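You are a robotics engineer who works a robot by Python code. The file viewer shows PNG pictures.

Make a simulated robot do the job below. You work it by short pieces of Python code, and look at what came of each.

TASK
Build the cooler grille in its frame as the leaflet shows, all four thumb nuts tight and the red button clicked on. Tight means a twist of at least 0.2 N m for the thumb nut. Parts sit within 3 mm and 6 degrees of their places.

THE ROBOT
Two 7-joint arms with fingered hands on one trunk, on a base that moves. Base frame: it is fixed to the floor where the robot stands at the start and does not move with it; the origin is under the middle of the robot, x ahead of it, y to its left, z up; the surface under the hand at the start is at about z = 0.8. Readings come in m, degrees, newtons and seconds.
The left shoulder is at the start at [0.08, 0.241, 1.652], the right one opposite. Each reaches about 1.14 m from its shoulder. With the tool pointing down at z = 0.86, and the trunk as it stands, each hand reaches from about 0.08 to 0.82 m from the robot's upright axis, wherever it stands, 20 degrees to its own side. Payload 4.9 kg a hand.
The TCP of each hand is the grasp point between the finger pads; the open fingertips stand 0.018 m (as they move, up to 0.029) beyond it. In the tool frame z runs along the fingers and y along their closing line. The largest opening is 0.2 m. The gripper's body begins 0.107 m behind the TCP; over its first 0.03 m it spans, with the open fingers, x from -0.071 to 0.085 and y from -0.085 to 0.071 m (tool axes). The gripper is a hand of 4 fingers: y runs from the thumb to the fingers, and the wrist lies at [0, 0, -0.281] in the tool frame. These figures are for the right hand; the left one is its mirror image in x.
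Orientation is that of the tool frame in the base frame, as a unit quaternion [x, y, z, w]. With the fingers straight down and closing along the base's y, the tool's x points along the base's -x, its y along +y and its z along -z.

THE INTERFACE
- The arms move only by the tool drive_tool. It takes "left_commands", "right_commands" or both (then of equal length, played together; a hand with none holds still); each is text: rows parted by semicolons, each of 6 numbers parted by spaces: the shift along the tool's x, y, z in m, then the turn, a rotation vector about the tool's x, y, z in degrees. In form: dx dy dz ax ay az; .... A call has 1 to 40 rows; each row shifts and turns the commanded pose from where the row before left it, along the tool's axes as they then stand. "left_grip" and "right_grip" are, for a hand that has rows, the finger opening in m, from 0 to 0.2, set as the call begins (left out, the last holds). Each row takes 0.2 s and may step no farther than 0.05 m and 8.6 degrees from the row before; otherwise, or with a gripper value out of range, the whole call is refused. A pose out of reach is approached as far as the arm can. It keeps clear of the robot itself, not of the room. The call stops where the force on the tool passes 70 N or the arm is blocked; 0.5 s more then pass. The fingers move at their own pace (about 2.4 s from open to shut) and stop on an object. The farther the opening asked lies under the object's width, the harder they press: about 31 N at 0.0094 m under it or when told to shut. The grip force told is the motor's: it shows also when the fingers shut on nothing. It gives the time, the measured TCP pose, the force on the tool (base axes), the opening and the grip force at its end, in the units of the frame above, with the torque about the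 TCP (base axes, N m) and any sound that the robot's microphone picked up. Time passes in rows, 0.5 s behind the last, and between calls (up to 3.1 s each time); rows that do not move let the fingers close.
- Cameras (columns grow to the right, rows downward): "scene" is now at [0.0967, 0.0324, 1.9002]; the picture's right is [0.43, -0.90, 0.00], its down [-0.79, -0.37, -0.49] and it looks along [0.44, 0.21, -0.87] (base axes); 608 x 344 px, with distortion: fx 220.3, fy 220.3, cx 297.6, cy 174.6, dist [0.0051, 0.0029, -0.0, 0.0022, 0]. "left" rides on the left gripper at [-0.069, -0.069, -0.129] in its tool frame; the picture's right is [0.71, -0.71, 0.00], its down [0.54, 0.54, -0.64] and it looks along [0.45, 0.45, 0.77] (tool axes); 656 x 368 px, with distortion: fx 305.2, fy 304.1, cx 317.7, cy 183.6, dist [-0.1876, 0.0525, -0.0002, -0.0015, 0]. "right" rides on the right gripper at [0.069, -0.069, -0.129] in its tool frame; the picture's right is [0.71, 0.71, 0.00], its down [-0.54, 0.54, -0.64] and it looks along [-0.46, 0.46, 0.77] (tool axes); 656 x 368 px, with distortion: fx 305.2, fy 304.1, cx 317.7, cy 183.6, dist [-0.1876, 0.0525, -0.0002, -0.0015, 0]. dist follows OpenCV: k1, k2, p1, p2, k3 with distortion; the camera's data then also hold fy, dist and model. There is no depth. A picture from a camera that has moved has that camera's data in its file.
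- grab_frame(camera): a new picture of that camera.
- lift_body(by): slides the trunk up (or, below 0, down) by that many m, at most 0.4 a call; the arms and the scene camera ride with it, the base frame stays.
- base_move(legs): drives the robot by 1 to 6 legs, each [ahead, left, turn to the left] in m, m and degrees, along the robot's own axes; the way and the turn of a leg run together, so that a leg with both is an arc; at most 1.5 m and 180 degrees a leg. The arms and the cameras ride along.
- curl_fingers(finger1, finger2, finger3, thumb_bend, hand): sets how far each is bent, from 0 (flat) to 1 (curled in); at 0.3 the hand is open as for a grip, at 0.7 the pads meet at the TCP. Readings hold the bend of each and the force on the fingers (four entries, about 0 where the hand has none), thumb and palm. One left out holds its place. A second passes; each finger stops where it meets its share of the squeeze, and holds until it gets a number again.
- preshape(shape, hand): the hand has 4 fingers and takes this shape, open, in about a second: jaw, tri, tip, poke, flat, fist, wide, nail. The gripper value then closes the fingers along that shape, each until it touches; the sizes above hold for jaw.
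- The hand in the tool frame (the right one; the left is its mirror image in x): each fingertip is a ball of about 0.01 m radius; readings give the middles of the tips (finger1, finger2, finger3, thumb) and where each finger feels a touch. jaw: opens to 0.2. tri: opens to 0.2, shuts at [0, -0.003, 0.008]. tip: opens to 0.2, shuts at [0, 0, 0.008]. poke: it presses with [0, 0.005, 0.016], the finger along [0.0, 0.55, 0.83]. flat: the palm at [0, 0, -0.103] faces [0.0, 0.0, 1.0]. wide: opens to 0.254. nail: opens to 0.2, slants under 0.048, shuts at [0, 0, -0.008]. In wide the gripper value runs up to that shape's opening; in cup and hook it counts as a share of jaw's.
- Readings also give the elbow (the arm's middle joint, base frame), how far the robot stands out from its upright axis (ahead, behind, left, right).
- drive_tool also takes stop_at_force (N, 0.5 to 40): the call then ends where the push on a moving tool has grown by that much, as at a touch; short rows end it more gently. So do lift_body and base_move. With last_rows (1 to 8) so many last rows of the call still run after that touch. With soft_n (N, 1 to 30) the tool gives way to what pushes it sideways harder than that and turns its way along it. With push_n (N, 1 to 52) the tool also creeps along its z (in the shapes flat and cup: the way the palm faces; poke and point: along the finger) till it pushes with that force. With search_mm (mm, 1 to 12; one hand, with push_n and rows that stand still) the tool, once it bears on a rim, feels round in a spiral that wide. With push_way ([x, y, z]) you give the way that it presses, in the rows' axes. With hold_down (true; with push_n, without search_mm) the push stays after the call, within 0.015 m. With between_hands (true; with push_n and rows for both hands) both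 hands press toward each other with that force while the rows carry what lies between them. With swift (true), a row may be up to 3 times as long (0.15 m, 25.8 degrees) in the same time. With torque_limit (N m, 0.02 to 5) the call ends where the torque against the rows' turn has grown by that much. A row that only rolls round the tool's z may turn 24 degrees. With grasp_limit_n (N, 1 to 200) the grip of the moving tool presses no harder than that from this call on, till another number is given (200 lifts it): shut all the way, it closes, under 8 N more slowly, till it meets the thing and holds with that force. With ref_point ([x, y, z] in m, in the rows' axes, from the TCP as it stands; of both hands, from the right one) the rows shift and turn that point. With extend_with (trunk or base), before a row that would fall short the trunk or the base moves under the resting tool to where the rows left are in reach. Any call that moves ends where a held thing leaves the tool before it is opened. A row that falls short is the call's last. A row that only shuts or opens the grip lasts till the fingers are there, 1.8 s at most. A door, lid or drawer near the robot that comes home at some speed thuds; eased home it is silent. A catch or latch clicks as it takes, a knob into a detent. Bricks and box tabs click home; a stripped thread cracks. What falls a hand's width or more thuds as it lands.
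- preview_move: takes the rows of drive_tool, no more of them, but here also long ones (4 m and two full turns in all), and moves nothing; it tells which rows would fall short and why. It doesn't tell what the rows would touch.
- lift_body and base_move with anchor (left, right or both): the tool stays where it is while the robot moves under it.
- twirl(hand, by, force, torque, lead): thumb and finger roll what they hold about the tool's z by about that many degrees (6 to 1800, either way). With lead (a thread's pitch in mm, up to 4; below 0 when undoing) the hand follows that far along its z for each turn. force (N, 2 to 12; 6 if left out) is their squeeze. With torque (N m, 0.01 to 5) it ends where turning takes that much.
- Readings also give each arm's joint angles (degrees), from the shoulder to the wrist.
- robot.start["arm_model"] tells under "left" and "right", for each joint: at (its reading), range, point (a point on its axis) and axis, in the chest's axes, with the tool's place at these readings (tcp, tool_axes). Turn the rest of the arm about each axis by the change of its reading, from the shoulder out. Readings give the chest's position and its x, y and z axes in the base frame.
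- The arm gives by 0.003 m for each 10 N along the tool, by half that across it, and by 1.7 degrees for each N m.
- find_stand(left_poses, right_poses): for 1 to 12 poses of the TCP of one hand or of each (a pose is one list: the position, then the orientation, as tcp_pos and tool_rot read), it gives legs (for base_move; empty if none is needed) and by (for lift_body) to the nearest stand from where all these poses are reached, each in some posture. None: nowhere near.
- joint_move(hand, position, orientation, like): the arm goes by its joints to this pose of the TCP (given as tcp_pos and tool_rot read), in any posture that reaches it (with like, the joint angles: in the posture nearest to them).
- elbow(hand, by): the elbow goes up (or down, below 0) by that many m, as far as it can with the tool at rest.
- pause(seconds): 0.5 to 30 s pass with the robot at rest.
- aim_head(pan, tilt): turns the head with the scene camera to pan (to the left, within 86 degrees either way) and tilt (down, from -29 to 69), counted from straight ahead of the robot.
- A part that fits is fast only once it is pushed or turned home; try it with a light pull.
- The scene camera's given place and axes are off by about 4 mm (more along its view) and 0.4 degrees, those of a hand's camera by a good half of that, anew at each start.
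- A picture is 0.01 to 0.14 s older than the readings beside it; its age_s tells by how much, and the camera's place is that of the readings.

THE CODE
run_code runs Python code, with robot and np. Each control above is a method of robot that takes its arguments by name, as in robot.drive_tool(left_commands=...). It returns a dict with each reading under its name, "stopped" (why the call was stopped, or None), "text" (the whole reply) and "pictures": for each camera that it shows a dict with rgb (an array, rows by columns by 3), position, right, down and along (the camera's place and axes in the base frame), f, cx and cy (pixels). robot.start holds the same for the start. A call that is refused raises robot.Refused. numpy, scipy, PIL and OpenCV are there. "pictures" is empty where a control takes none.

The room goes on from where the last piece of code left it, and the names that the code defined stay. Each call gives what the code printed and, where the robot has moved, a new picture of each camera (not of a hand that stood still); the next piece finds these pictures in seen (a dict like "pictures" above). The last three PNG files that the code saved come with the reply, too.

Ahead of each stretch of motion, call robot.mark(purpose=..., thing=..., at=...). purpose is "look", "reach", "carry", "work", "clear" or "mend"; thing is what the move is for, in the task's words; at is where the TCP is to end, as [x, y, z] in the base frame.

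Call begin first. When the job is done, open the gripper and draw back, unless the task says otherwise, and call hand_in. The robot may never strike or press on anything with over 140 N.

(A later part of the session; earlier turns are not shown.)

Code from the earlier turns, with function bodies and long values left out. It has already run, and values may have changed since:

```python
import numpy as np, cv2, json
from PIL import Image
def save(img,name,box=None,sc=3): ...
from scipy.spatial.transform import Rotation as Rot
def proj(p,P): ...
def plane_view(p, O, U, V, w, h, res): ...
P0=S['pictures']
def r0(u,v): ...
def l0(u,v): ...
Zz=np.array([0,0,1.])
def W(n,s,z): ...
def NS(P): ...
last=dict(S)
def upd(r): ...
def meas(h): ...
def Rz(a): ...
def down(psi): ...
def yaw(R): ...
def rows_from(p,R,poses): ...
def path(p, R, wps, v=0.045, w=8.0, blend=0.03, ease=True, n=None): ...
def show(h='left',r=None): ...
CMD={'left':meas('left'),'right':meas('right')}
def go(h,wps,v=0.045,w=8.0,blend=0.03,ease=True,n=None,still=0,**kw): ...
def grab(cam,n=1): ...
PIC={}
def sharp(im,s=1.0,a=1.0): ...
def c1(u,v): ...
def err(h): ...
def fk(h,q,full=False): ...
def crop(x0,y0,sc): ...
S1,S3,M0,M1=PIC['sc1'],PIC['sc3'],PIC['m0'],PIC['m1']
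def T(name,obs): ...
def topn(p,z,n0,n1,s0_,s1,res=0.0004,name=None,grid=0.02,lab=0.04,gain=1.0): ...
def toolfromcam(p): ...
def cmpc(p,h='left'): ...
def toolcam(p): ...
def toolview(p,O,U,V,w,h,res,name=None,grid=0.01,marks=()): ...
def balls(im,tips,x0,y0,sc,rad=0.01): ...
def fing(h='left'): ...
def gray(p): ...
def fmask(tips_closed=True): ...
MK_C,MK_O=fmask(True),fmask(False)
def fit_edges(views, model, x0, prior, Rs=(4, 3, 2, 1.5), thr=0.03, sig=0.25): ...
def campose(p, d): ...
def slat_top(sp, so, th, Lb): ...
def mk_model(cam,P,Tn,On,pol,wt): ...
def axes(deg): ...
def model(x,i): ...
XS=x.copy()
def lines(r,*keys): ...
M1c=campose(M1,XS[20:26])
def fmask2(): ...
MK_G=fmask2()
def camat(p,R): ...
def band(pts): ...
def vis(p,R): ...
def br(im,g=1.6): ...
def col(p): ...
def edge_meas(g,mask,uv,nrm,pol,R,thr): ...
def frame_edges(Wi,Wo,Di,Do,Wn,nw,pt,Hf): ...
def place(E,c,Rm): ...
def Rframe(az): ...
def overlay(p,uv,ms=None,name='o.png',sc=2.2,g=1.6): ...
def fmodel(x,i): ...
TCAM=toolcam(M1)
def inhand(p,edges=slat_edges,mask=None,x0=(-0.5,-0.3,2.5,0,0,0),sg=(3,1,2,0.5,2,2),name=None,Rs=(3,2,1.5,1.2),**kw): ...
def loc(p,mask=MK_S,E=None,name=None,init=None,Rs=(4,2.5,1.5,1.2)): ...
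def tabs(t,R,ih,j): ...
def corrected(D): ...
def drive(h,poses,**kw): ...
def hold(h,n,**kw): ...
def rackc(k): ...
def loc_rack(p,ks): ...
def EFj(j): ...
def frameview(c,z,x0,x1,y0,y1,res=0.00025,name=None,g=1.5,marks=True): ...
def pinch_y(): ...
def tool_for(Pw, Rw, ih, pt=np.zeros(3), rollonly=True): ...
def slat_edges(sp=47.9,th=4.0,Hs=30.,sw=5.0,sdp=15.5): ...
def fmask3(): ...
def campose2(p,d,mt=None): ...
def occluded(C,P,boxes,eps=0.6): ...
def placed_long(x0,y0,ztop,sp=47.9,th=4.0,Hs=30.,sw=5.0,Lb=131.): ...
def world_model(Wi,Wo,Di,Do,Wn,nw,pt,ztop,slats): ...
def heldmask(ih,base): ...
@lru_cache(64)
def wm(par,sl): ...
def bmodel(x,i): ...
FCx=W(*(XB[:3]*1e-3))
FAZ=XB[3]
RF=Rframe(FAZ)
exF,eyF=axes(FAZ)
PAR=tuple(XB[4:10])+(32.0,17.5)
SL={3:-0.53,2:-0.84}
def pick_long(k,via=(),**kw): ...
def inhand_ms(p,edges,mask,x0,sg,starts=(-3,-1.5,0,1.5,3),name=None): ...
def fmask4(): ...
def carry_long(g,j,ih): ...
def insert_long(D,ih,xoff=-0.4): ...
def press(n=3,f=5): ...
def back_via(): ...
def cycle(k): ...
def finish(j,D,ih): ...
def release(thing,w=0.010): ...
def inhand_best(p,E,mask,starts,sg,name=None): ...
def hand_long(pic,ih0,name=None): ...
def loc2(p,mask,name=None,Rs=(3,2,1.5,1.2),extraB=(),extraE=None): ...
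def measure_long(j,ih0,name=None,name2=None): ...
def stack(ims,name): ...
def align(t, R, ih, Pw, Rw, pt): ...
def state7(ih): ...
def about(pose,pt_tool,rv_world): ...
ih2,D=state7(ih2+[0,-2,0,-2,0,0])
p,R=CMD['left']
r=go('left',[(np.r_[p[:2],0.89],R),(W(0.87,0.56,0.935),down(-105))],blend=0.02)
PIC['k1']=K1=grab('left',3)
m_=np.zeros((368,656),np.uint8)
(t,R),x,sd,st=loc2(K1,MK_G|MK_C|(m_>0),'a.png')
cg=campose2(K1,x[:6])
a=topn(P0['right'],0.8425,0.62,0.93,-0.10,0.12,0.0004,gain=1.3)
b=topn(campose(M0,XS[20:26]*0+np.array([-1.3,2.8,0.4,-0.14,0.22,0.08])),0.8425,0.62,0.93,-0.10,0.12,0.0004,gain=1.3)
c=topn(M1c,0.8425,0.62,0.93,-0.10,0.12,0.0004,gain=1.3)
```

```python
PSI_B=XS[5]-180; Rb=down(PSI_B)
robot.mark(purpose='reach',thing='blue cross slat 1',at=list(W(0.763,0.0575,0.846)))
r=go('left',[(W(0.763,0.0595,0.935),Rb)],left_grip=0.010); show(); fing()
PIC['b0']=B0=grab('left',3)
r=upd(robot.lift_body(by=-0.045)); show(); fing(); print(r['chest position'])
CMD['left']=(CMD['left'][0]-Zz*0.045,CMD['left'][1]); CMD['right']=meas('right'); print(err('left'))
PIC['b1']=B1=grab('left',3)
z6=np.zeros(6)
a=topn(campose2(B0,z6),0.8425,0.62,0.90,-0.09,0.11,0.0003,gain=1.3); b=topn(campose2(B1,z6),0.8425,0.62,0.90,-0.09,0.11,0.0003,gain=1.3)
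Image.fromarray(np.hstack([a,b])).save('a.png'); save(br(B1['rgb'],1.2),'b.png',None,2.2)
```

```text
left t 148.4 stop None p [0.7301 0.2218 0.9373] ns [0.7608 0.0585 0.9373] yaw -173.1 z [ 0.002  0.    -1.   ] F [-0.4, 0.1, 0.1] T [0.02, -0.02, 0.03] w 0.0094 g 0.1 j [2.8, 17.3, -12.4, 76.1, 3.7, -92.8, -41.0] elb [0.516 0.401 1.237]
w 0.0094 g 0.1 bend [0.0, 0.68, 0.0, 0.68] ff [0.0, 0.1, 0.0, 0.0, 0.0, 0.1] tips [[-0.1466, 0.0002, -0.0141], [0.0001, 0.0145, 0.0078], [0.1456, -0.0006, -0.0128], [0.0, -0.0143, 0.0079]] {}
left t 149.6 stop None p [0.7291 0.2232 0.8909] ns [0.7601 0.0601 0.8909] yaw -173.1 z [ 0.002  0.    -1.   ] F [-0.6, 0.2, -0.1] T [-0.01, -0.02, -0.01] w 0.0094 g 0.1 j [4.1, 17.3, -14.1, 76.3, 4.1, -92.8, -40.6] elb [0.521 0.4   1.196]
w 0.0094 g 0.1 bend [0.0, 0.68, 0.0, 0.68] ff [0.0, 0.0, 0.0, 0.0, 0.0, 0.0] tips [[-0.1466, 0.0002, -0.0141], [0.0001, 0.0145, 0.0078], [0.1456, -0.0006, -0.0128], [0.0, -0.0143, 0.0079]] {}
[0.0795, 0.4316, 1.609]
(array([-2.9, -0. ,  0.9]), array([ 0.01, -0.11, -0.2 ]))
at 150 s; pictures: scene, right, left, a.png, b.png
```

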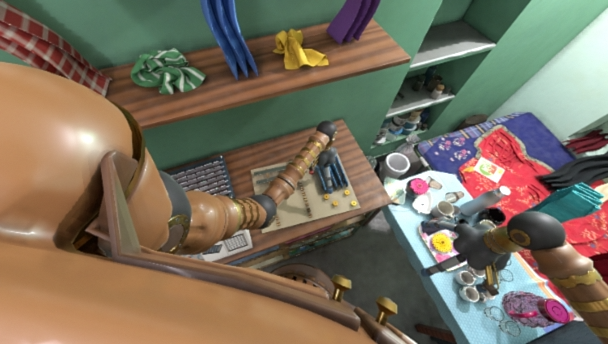

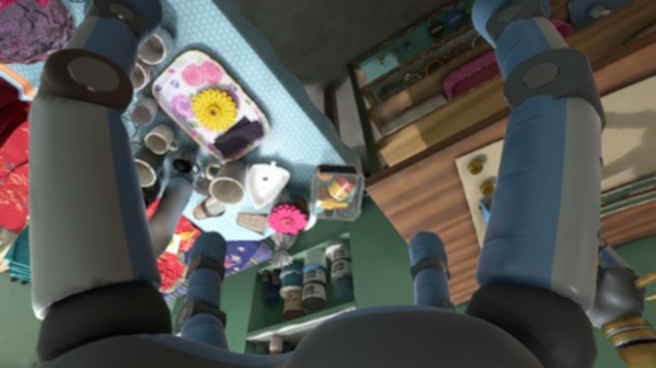

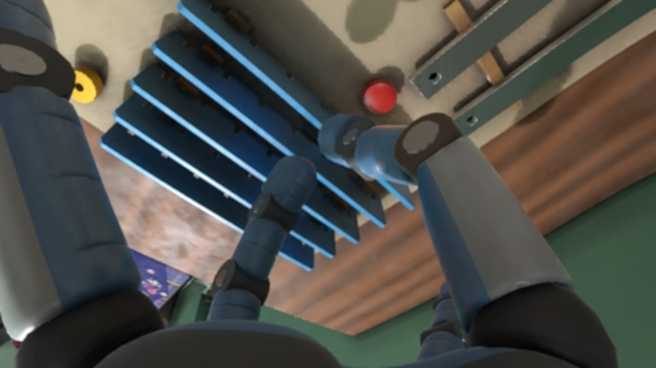

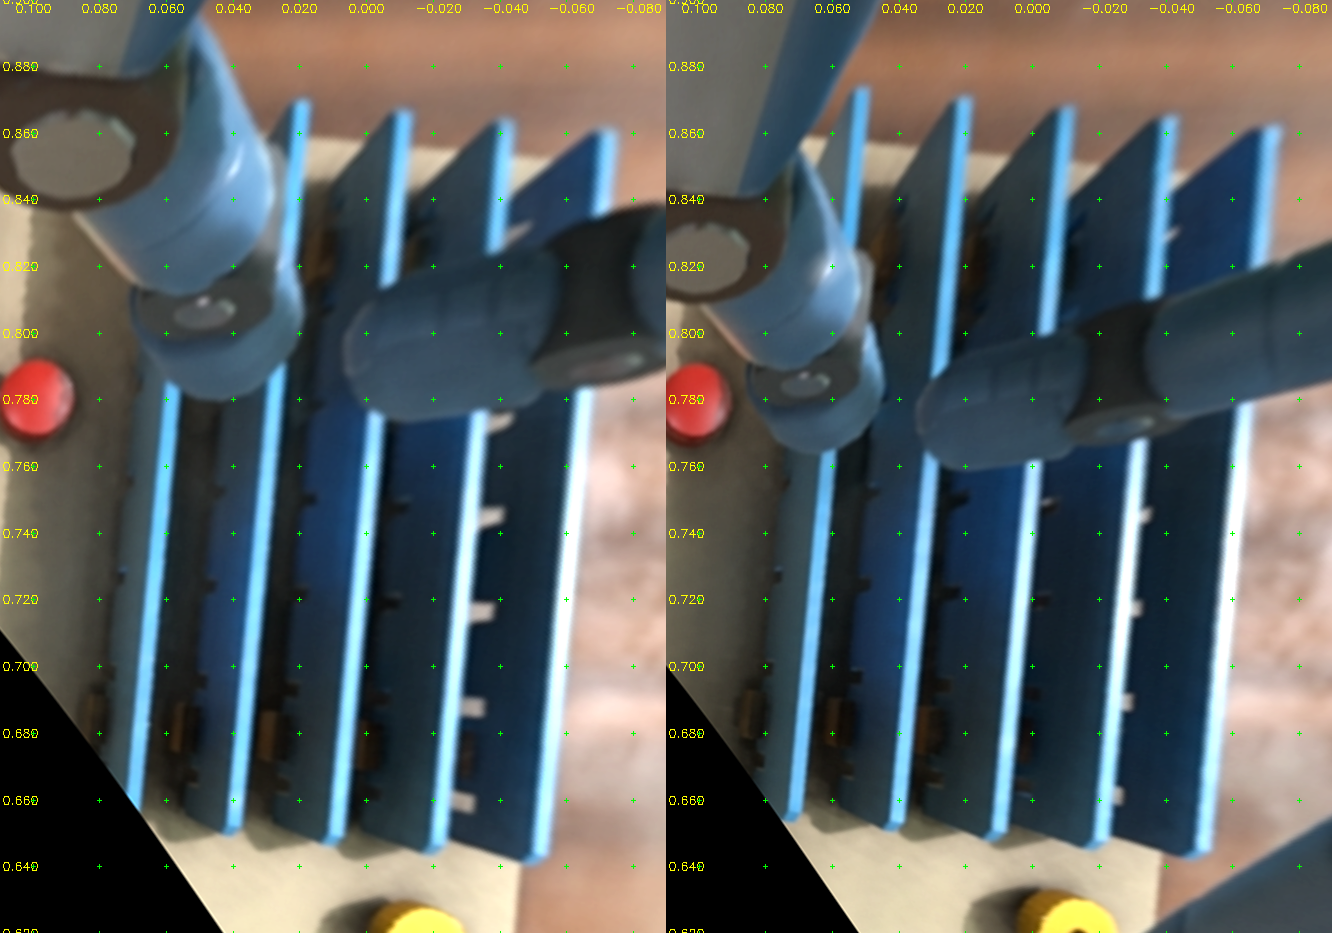

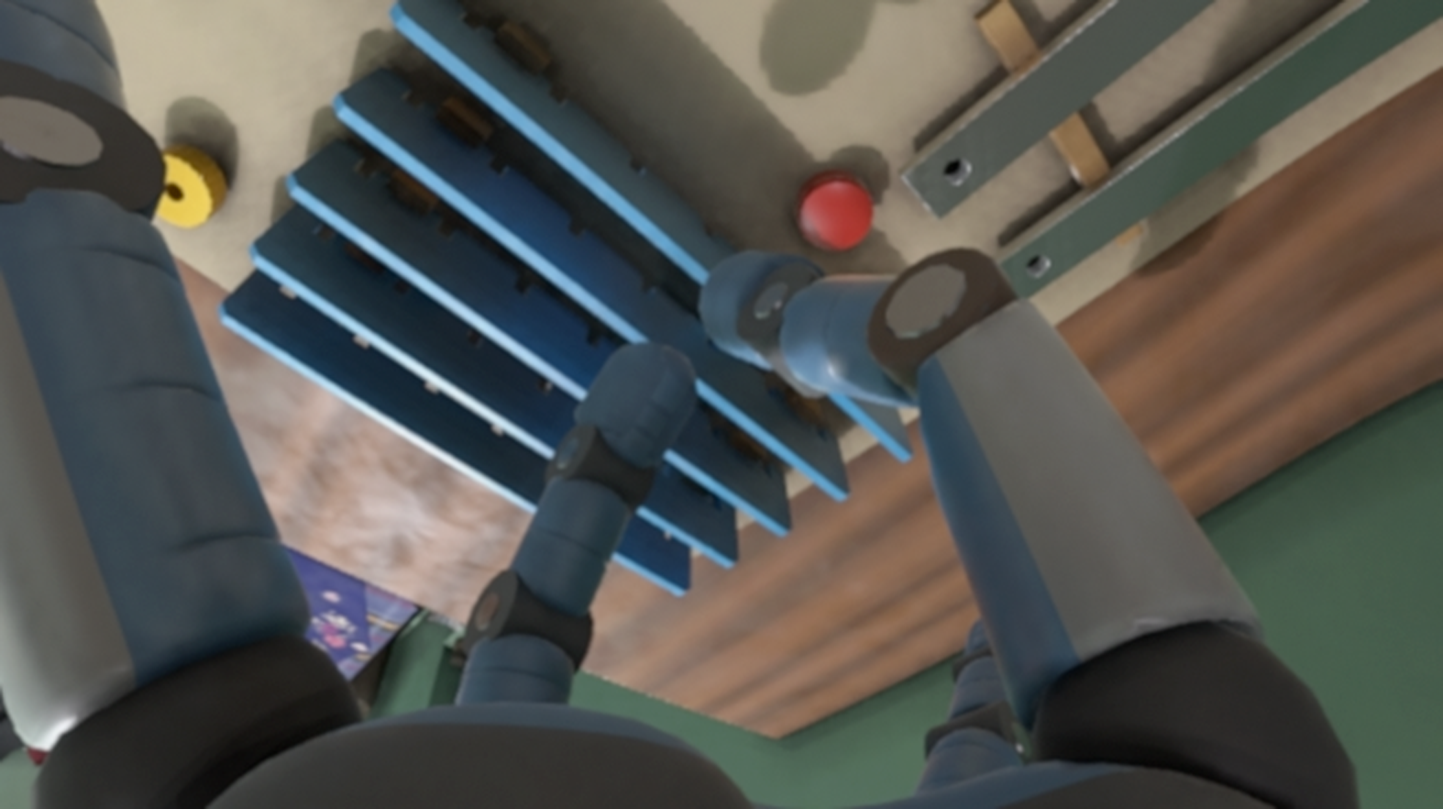

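```python
def blue_top(th,Lh):
    E=[]
    for a in np.linspace(-Lh+6,Lh-6,26):
        for sg in (-1,1): E.append((a,sg*th/2,1,0,0,sg,0.6))
    E+= [(-Lh,0,0,1,-1,0,1.5),(Lh,0,0,1,1,0,1.5)]
    return np.array(E)
bpics=[B0,B1]; bviews=[(col(q),MK_C) for q in bpics]; BC0=W(0.764,0.060,0)
def blue_model(x,i):
    th,Lh,z,az=x[:4]; ex,ey=axes(az); E=blue_top(th,Lh); cam=campose2(bpics[i],x[14+6*i:20+6*i])
    P=np.concatenate([BC0+(ey*(x[4+k]+E[:,:1])-ex*(x[9+k]+30*k+E[:,1:2])+Zz*z)*1e-3 for k in range(5)]); E=np.tile(E,(5,1))
    return mk_model(cam,P,ey*E[:,2:3]-ex*E[:,3:4],ey*E[:,4:5]-ex*E[:,5:6],-np.ones(len(E)),E[:,6])
best=None
for z0 in (842.5,845,847.5):
    x0=np.r_[4.2,110*(1-(z0-842.5)/190),z0,7.08,np.zeros(5)-(z0-842.5)*0.3,np.zeros(5)-(z0-842.5)*0.35,np.zeros(12)]
    def pr(x): return np.r_[(x[:4]-x0[:4])/[1,3,5,.3],(x[4:9]-x[4:9].mean())/0.5,(x[9:14]-x[9:14].mean())/0.15,x[14:]/np.tile([.8,.8,.8,.1,.1,.1],2)]
    x,sd,st,ms=fit_edges(bviews,blue_model,x0,pr,Rs=(4,3,2,1.5),thr=0.02); print(st,x.round(2))
XBL=x.copy()
exB,eyB=axes(XBL[3])
def bluec(k): return BC0+(eyB*XBL[4+k]-exB*(XBL[9+k]+30*k)+Zz*XBL[2])*1e-3
ims=[]
for q,d in ((B0,XBL[14:20]),(B1,XBL[20:26])):
    cam=campose2(q,d); cam['rgb']=br(q['rgb'],1.8)
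    for k in (0,1):
        im=plane_view(cam,bluec(k)+exB*0.002-eyB*0.125+Zz*0.01,eyB,-Zz,0.25,0.06,0.0002).copy()
        for a in np.arange(-120,121,16):
            for b in range(0,51,10): cv2.drawMarker(im,(int((a+8+125)*5),int((b+10)*5)),(0,255,0),cv2.MARKER_CROSS,5,1)
        ims.append(im)
stack(ims,'a.png')
```

```text
[(172, 0.09), (191, 0.08)] [  4.71 106.87 846.92   7.09  -1.16  -1.25  -1.28  -1.05  -1.08  -2.08  -2.01  -1.93  -1.92  -2.09   0.47   0.58  -0.64   0.03   0.04   0.03  -0.47  -0.58
   0.51   0.04   0.03  -0.03]
[(172, 0.09), (191, 0.08)] [  4.71 106.86 846.97   7.09  -1.17  -1.26  -1.29  -1.06  -1.08  -2.09  -2.02  -1.94  -1.94  -2.1    0.47   0.58  -0.61   0.03   0.04   0.03  -0.47  -0.58
   0.55   0.04   0.03  -0.03]
[(172, 0.09), (191, 0.08)] [  4.7  106.85 847.04   7.09  -1.18  -1.27  -1.3   -1.07  -1.1   -2.1   -2.03  -1.96  -1.95  -2.12   0.47   0.58  -0.58   0.03   0.04   0.03  -0.47  -0.58
   0.59   0.04   0.04  -0.03]
at 150 s; pictures: a.png
```

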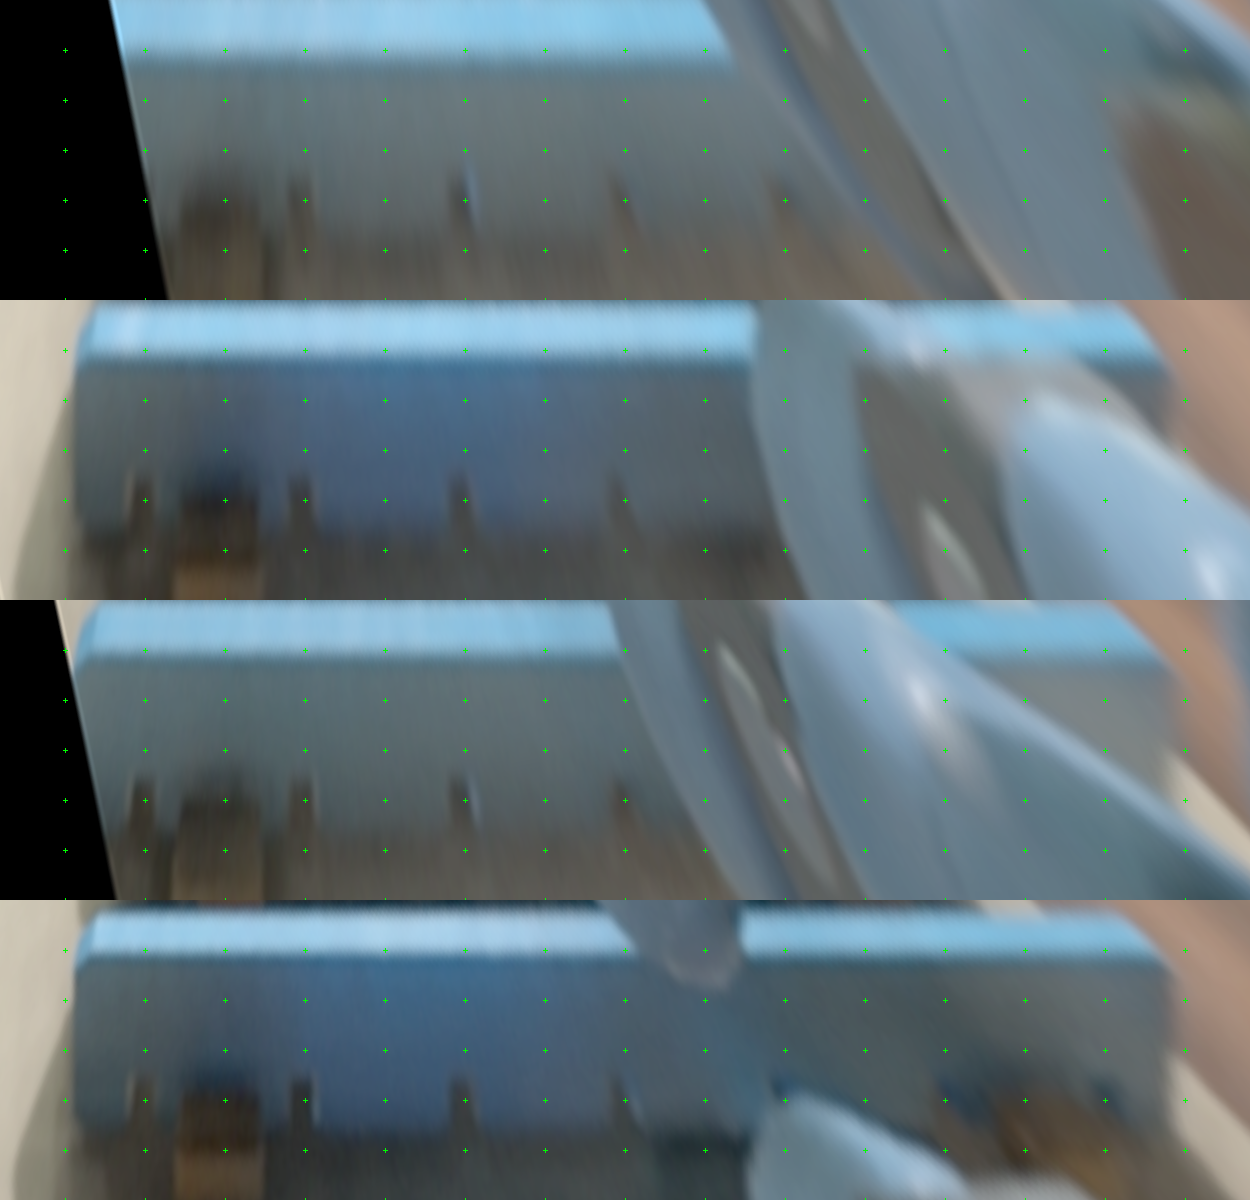

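```python
def loc_blue(p,ks):
    E=blue_top(*XBL[:2]); P=np.concatenate([bluec(k)+(eyB*E[:,:1]-exB*E[:,1:2])*1e-3 for k in ks]); E=np.tile(E,(len(ks),1))
    def m(x,i): return mk_model(campose2(p,x),P,eyB*E[:,2:3]-exB*E[:,3:4],eyB*E[:,4:5]-exB*E[:,5:6],-np.ones(len(E)),E[:,6])
    x,sd,st,ms=fit_edges([(col(p),MK_C)],m,np.zeros(6),lambda x:x/np.array([1,1,.7,.1,.1,.12]),Rs=(4,2.5,1.5,1.2),thr=0.02,sig=0.3)
    return toolfromcam(campose2(p,x)),x,sd,st
BREL=np.array([-1.6,-0.5,1.0])*1e-3
def pick_blue(k,via=(),**kw):
    Rm=down(XBL[3]-180); g=bluec(k)-Rm@BREL
    robot.mark(purpose='reach',thing='blue cross slat %d'%(k+1),at=list(g))
    if via:
        r=go('left',list(via)+[(g+exB*0.002+Zz*0.06,Rm),(g+exB*0.002+Zz*0.032,Rm)],blend=0.03,**kw)
        assert not r['stopped'],r['stopped']
    fing()
    assert abs(last['left_width']-0.010)<0.002 and last['left_grip_force']<2,(last['left_width'],last['left_grip_force'])
    pic=grab('left',2); (t,R),x,sd,st=loc_blue(pic,range(k,5)); e=t-CMD['left'][0]; dy=yaw(R)-yaw(CMD['left'][1])
    print('rack fit',x.round(2),st,'true-cmd',(NS(e)*1e3).round(1),round(dy,2))
    assert np.linalg.norm(e)<0.005 and st[0][0]>20
    g=g-e*[1,1,0.8]; Rm=Rz(-0.7*dy)@Rm
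    r=go('left',[(g+exB*0.002+Zz*0.018,Rm),(g+exB*0.002,Rm)],v=0.006,blend=0.002,ease=False,stop_at_force=3)
    if r['stopped']: show(); fing(); raise Exception(r['stopped'])
    r=go('left',[(g,Rm)],n=2,still=2,left_grip=0.0); show(); fing()
    return g
def blue_edges(th=4.0,Hs=35.,Lh=109.,sw=5.0,sd=24.5):
    E=[]
    for a in np.arange(-104,105,4.0):
        E.append((a,th/2,0,1,0,0,0,1,0,0,0.7))
        if np.min(np.abs(a-np.arange(-3,4)*32))>6: E.append((a,-th/2,Hs,1,0,0,0,-1,0,0,0.6))
    for j in range(-3,4):
        for z in (28,30,32):
            for sg in (-1,1):
                if j==-2 or (j==-3 and sg==1) or (j>-2 and sg==-1): E.append((j*32+sg*sw/2,-th/2,z,0,0,1,sg,0,0,0,1))
    for z in (5,10,15,20,25,30): E.append((-Lh,-th/2,z,0,0,1,1,0,0,0,1)); E.append((Lh,-th/2,z,0,0,1,1,0,0,0,1))
    return np.array(E,float)
EBl=blue_edges()
g=pick_blue(0)
Rm=CMD['left'][1]; robot.mark(purpose='carry',thing='blue cross slat 1',at=list((FCx+exF*0.096)*[1,1,0]+Zz*0.857))
r=go('left',[(g+Zz*0.055,Rm)],v=0.02); show(); fing()
pic=grab('left',3); PIC['bh']=pic; pic2=dict(pic); pic2['rgb']=br(pic['rgb'],1.6)
a=toolview(pic2,[-0.13,-0.025,0.002],[1,0,0],[0,1,0],0.26,0.04,0.0002,None)
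b=toolview(pic2,[-0.13,-0.0025,-0.01],[1,0,0],[0,0,1],0.26,0.06,0.0002,None); stack([a,b],'b.png')
ih,sc,st=inhand_best(pic,EBl,MK_G,[(dx,-0.5,1,0,pt,0) for dx in (-3,-1,1) for pt in (-1,0,1)],(3,1,2,1,2,1),name='a.png'); print(ih.round(2),sc,st)
```

```text
w 0.0094 g 0.1 bend [0.0, 0.68, 0.0, 0.68] ff [0.0, 0.0, 0.0, 0.0, 0.0, 0.0] tips [[-0.1466, 0.0002, -0.0141], [0.0001, 0.0145, 0.0078], [0.1456, -0.0006, -0.0128], [0.0, -0.0143, 0.0079]] {}
rack fit [-0.51 -0.61  0.55  0.05  0.02 -0.02] [(191, 0.08)] true-cmd [-2.3  1.6  2.3] 0.03
left t 153.1 stop None p [0.7346 0.2238 0.8462] ns [0.7656 0.0595 0.8462] yaw -173.1 z [ 0.002  0.    -1.   ] F [-0.3, -0.9, -0.3] T [0.02, 0.0, 0.0] w 0.0007 g 31.0 j [3.8, 18.3, -14.0, 68.7, 4.4, -86.3, -40.9] elb [0.523 0.397 1.194]
w 0.0007 g 31.0 bend [0.16, 0.71, 0.16, 0.69] ff [0.0, 30.0, 0.0, 0.1, 29.6, 0.0] tips [[-0.1308, 0.0, -0.0023], [0.0006, 0.0076, 0.007], [0.1315, 0.0001, -0.0021], [-0.0003, -0.0081, 0.007]] {'left_touch': [None, [0.0003, 0.0017, 0.0068], None, [-0.0003, -0.0013, 0.0071]]}
left t 154.6 stop None p [0.7349 0.2235 0.9023] ns [0.7659 0.0591 0.9023] yaw -173.1 z [ 0.002  0.    -1.   ] F [0.3, -0.5, 0.0] T [0.0, 0.03, -0.01] w 0.0007 g 30.4 j [4.3, 17.5, -13.9, 77.4, 4.1, -94.2, -40.9] elb [0.522 0.403 1.193]
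w 0.0007 g 30.4 bend [0.24, 0.71, 0.24, 0.69] ff [1.9, 29.4, 1.4, 0.0, 29.5, 0.0] tips [[-0.1192, -0.0001, 0.0047], [0.0006, 0.0076, 0.007], [0.1182, -0.0004, 0.0052], [-0.0003, -0.0081, 0.007]] {'left_touch': [[-0.1117, -0.0005, 0.0047], [0.0005, 0.0027, 0.007], [0.1088, -0.0001, 0.0036], [0.0004, -0.0016, 0.0075]]}
[-2.61 -0.79 -0.86  0.92 -0.02  0.14] 63.2 [(68, 0.21)]
at 155 s; pictures: scene, left, b.png, a.png
```

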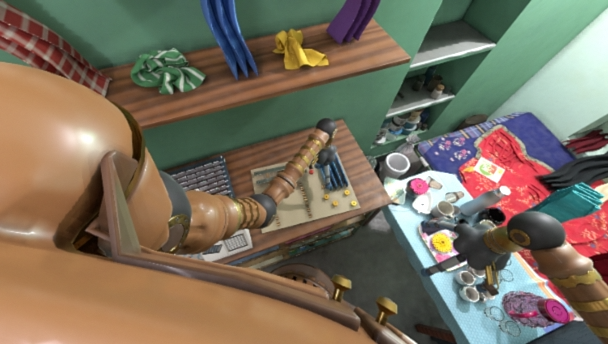

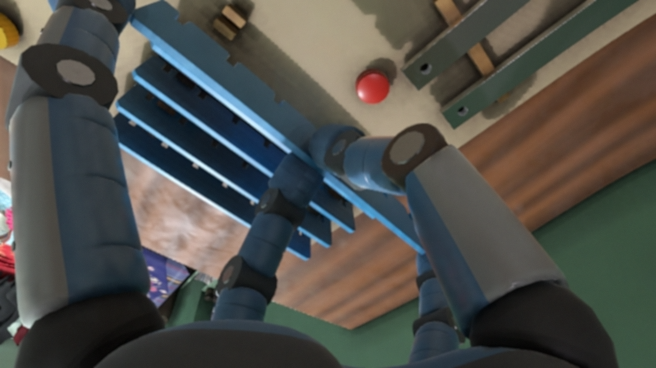

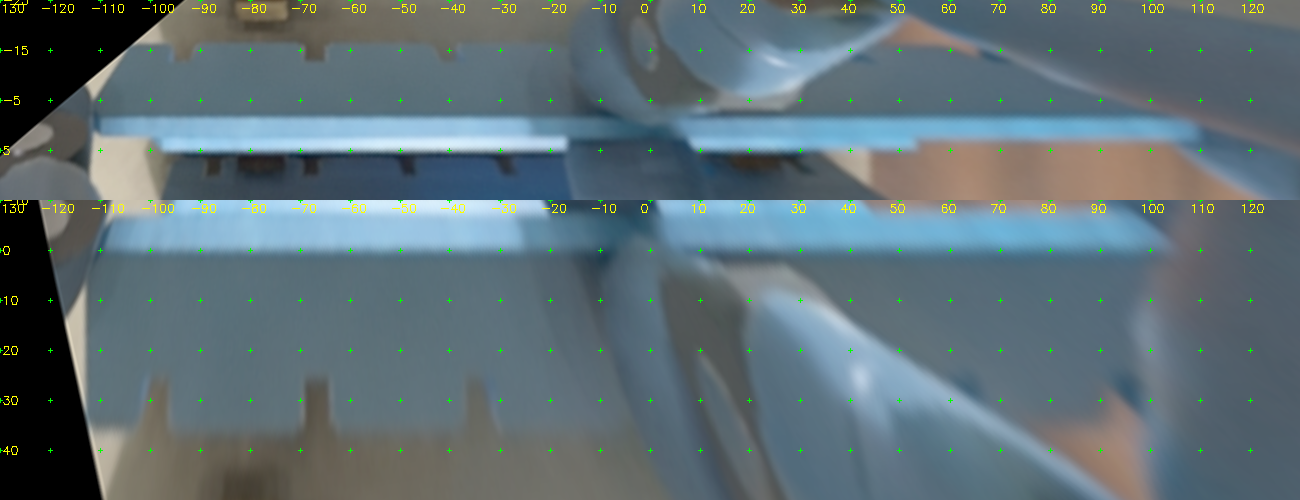

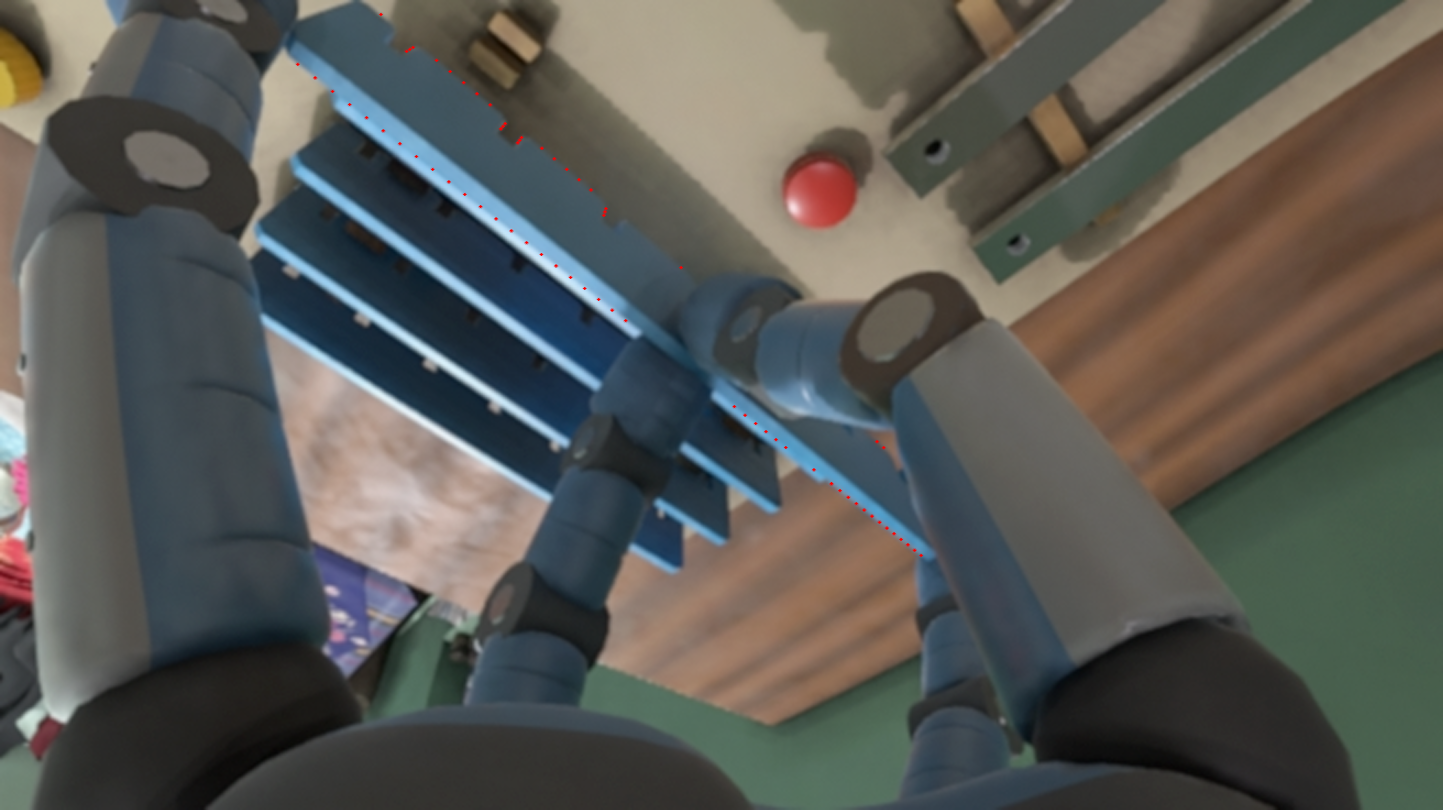

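```python
EBl=blue_edges(Hs=35.6,sd=25)
def fmask5():
    m=np.zeros((368,656),np.uint8); cv2.fillPoly(m,[np.array([(0,0),(138,0),(124,45),(122,95),(113,115),(152,285),(166,320),(0,368)],np.int32)],1); return (m>0)|MK_G
MK_5=fmask5()
def bluemask(ih):
    Q=Rot.from_rotvec(ih[3:6],degrees=True).as_matrix(); xs=np.linspace(-0.113,0.113,40); m=np.zeros((368,656),np.uint8)
    a=proj(TCAM,ih[:3]*1e-3+np.c_[xs,np.full(40,0.0035),np.full(40,-0.001)]@Q.T); b=proj(TCAM,ih[:3]*1e-3+np.c_[xs,np.full(40,-0.0035),np.full(40,0.037)]@Q.T)
    cv2.fillPoly(m,[np.vstack([a,b[::-1]]).round().astype(np.int32)],1); return MK_5|(m>0)
BL={}   # placed blue slats: column -> x
XOFF=-0.7; SPX=47.95
def blue_boxes(): return [((x-1.9,-109,-9),(x+1.9,109,26.3)) for x in BL.values()]
def hand_blue(pic,name=None):
    y=pinch_y()-0.7
    return inhand_best(pic,EBl,MK_5,[(dx,y,-0.5,0,pt,0) for dx in (-4,-2,0) for pt in (-1,0,1)],(3,0.7,1.5,1,1,0.5),name)
def blue_err(t,R,ih,c):
    Q=Rot.from_rotvec(ih[3:6],degrees=True).as_matrix()
    P=np.array([t+R@(ih[:3]*1e-3+Q@np.array([sx*0.096,0,0.025])) for sx in (-1,1)])
    D=((P-FCx)@RF)*1e3-np.array([[c*SPX+XOFF,-96,2],[c*SPX+XOFF,96,2]])
    return D,np.degrees((R@Q[:,2])@exF)
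def measure_blue(c,name=None,name2=None):
    pic=grab('left',3); ih,sc,st=hand_blue(pic,name); print('in hand',ih.round(2),sc,st)
    (t,R),x,sd,st=loc2(pic,bluemask(ih),name2,extraB=blue_boxes()); print('frame fit',x[:6].round(2),x[6:13].round(1),x[13:].round(1),st,'true-cmd',(NS(t-CMD['left'][0])*1e3).round(1))
    D,lean=blue_err(t,R,ih,c); print(D.round(2).tolist(),'lean',round(lean,1)); return t,R,ih,D
def carry_blue(c,ih,g=None):
    tg,Rf=tool_for(FCx+exF*(c*SPX+XOFF)*1e-3+Zz*0.0265,down(FAZ-180),ih,np.array([0,0,0.0356]))
    robot.mark(purpose='carry',thing='blue cross slat %d'%(3-c),at=list(tg-Zz*0.033))
    Rm=CMD['left'][1]; pre=[] if g is None else [(g+Zz*0.03,Rm),(g+Zz*0.06+exB*0.005,Rm)]
    r=go('left',pre+[(W(0.89,0.36,0.912),Rf),(tg-exF*0.02+Zz*0.02,Rf),(tg,Rf)],v=0.045,blend=0.03)
    show(); fing(); assert not r['stopped'],r['stopped']
    assert min(last['left_finger forces'][1],last['left_finger forces'][4])>5,'lost'
carry_blue(2,ih); t,R,ih,D=measure_blue(2,'a.png','b.png')
```

```text
left t 159.4 stop None p [0.7288 0.9505 0.8896] ns [0.9173 0.7702 0.8896] yaw -165.8 z [ 0.008 -0.013 -1.   ] F [0.2, -0.2, -1.0] T [0.01, -0.02, -0.01] w 0.0007 g 31.0 j [57.3, 16.4, 19.1, 77.3, -4.5, -93.2, -118.7] elb [0.555 0.571 1.19 ]
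w 0.0007 g 31.0 bend [0.24, 0.71, 0.24, 0.69] ff [1.8, 29.5, 1.5, 0.0, 29.5, 0.0] tips [[-0.1192, -0.0001, 0.0047], [0.0006, 0.0076, 0.007], [0.1182, -0.0004, 0.0052], [-0.0003, -0.0081, 0.007]] {'left_touch': [[-0.1096, 0.0003, 0.005], [-0.0002, 0.0012, 0.0071], [0.1104, 0.0008, 0.0042], [-0.0001, -0.0023, 0.0071]]}
in hand [-2.46 -1.12 -1.43  0.77  0.31 -0.05] 64.3 [(74, 0.24)]
frame fit [ 1.18 -2.56  0.11  0.02 -0.05  0.05] [-0.   0.   0.4  0.9  0.2  0.9  1.1] [1.  0.1 0.8 0.1 0.3 0.5 0.8] [(345, 0.25)] true-cmd [ 1.9 -2.2  1.6]
[[-2.39, 2.24, 36.07], [-1.36, 2.22, 38.48]] lean 0.2
at 159 s; pictures: scene, left, a.png, b.png
```

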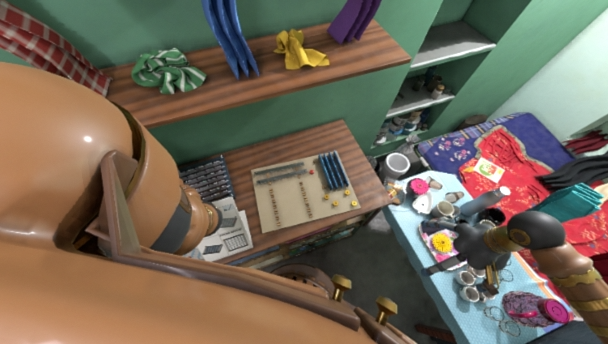

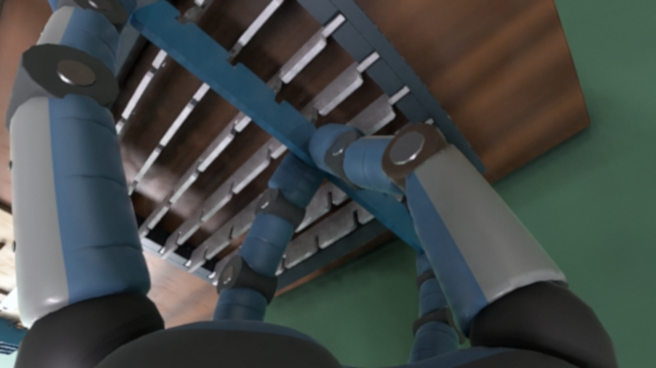

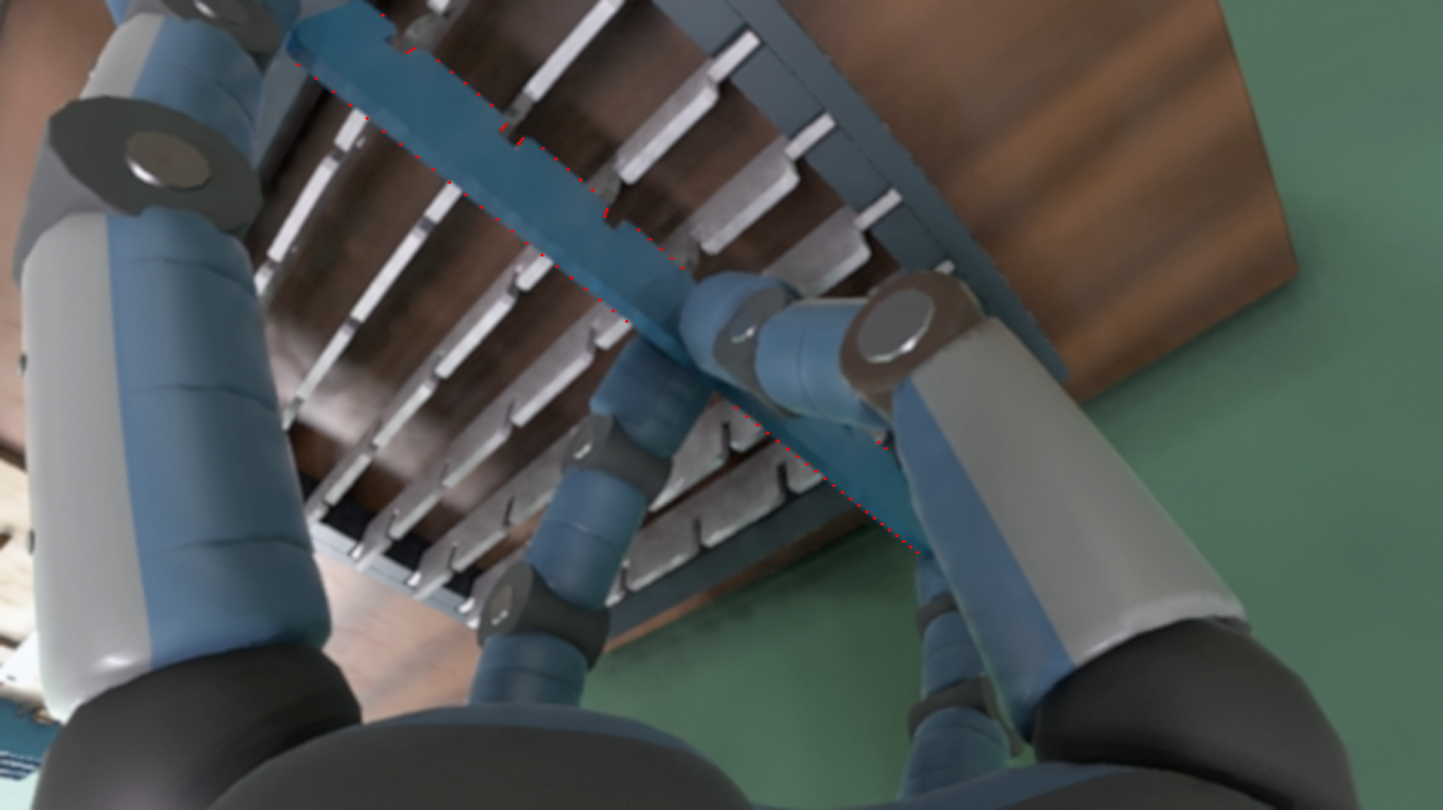

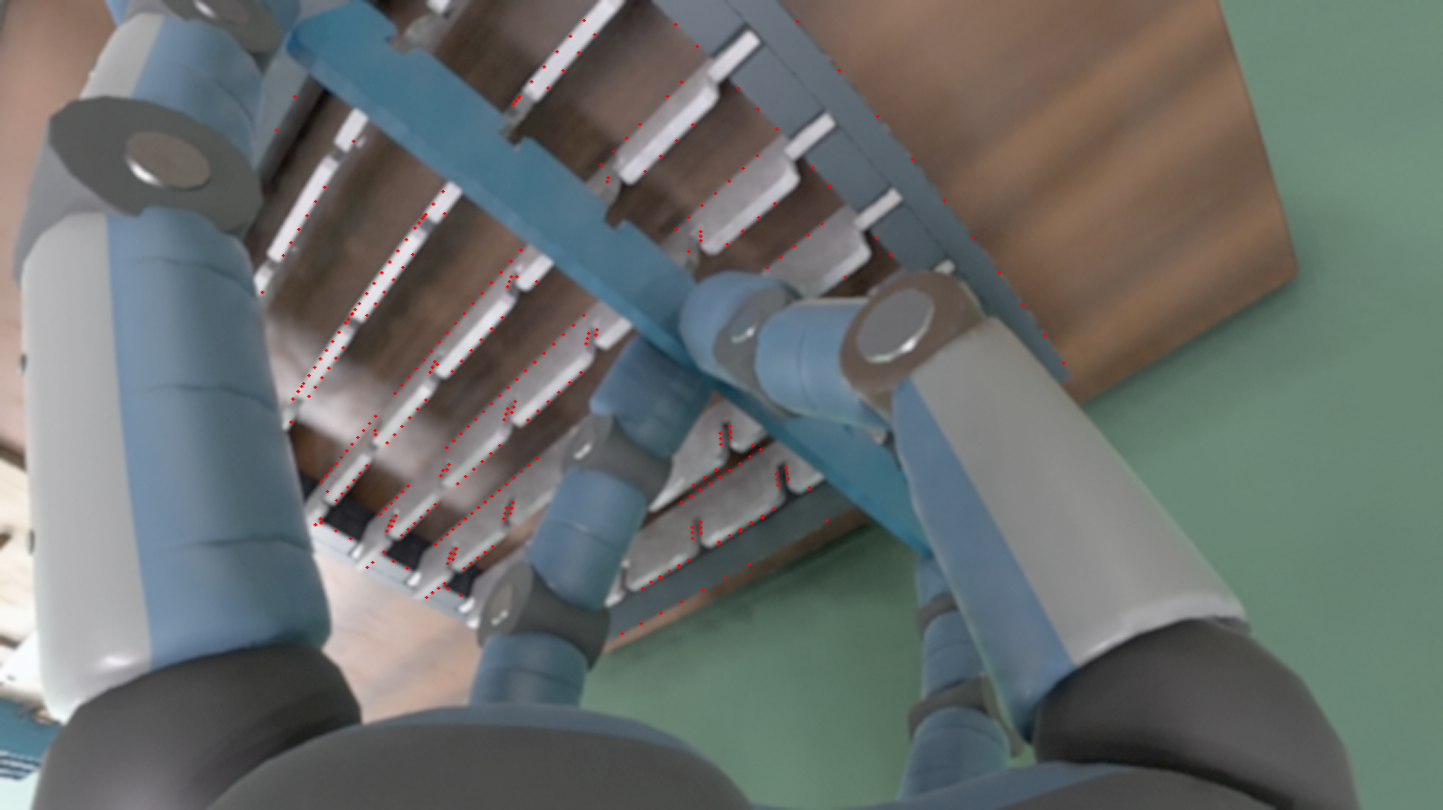

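```python
def loc2(p,mask,name=None,Rs=(3,2,1.5,1.2),extraB=(),extraE=None,init=(0,0,0),sp=1.5):
    E,B=world_model(*PAR,SL); B=list(B)+list(extraB)
    if extraE is not None: E=np.concatenate([E,extraE])
    E=E[~occluded((p['position']-FCx)@RF*1e3,E[:,:3],B)]; js=sorted(SL)
    own=np.array([(np.abs(E[:,1]-j*32)<2.6)&(np.abs(E[:,0])<130)&(E[:,2]!=0) for j in js]).reshape(len(js),-1).astype(float)
    def m(x,i):
        F=E.copy(); k=len(js); F[:,0]+=x[6:6+k]@own; F[:,1]+=(x[6+k:]@own)*(E[:,2]+6)/23.5
        return mk_model(campose2(p,x[:6]),*place(F,FCx,RF))
    sg=np.r_[sp,sp,.7,.1,.1,.1,np.full(len(js),0.3),np.full(len(js),0.7)]; x0=np.zeros(len(sg)); x0[:3]=init
    x,sd,st,ms=fit_edges([(col(p),mask)],m,x0,lambda x:(x-x0)/sg,Rs=Rs,thr=0.015,sig=0.3)
    if name: overlay(p,m(x,0)[0],ms[0],name)
    return toolfromcam(campose2(p,x[:6])),x,sd,st
pic=grab('left',3)
for init in ((1.2,-2.5,0),(1.5,-4,0),(0,-1,0)):
    (t,R),x,sd,st=loc2(pic,bluemask(ih),init=init); print(x[:6].round(2),sd[:3].round(2),x[6:13].round(1),x[13:].round(1),st,blue_err(t,R,ih,2)[0].round(1).tolist())
(t,R),x,sd,st=loc2(pic,bluemask(ih),init=(1.2,-2.5,0)); cg=campose2(pic,x[:6])
a=frameview(cg,0.0175,-0.02,0.165,-0.12,0.12,res=0.00026); b=frameview(cg,0.0,-0.02,0.165,-0.12,0.12,res=0.00026)
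Image.fromarray(np.hstack([a,b])).save('a.png')
```

```text
[ 1.25 -2.62  0.05  0.02 -0.04  0.04] [0.11 0.1  0.21] [0.  0.  0.4 0.8 0.2 0.8 1. ] [1.  0.1 0.9 0.2 0.2 0.5 0.8] [(348, 0.26)] [[-2.5, 2.3, 36.0], [-1.5, 2.3, 38.4]]
[ 1.26 -2.65  0.04  0.02 -0.04  0.05] [0.11 0.1  0.21] [-0.   0.   0.4  0.8  0.2  0.8  1. ] [1.  0.1 0.9 0.2 0.2 0.4 0.8] [(344, 0.25)] [[-2.5, 2.3, 36.0], [-1.5, 2.3, 38.4]]
[ 1.25 -2.64  0.03  0.01 -0.05  0.04] [0.11 0.1  0.21] [-0.   0.   0.4  0.8  0.2  0.8  1. ] [1.  0.1 0.9 0.1 0.2 0.4 0.8] [(346, 0.25)] [[-2.5, 2.3, 36.0], [-1.5, 2.3, 38.4]]
at 159 s; pictures: a.png
```

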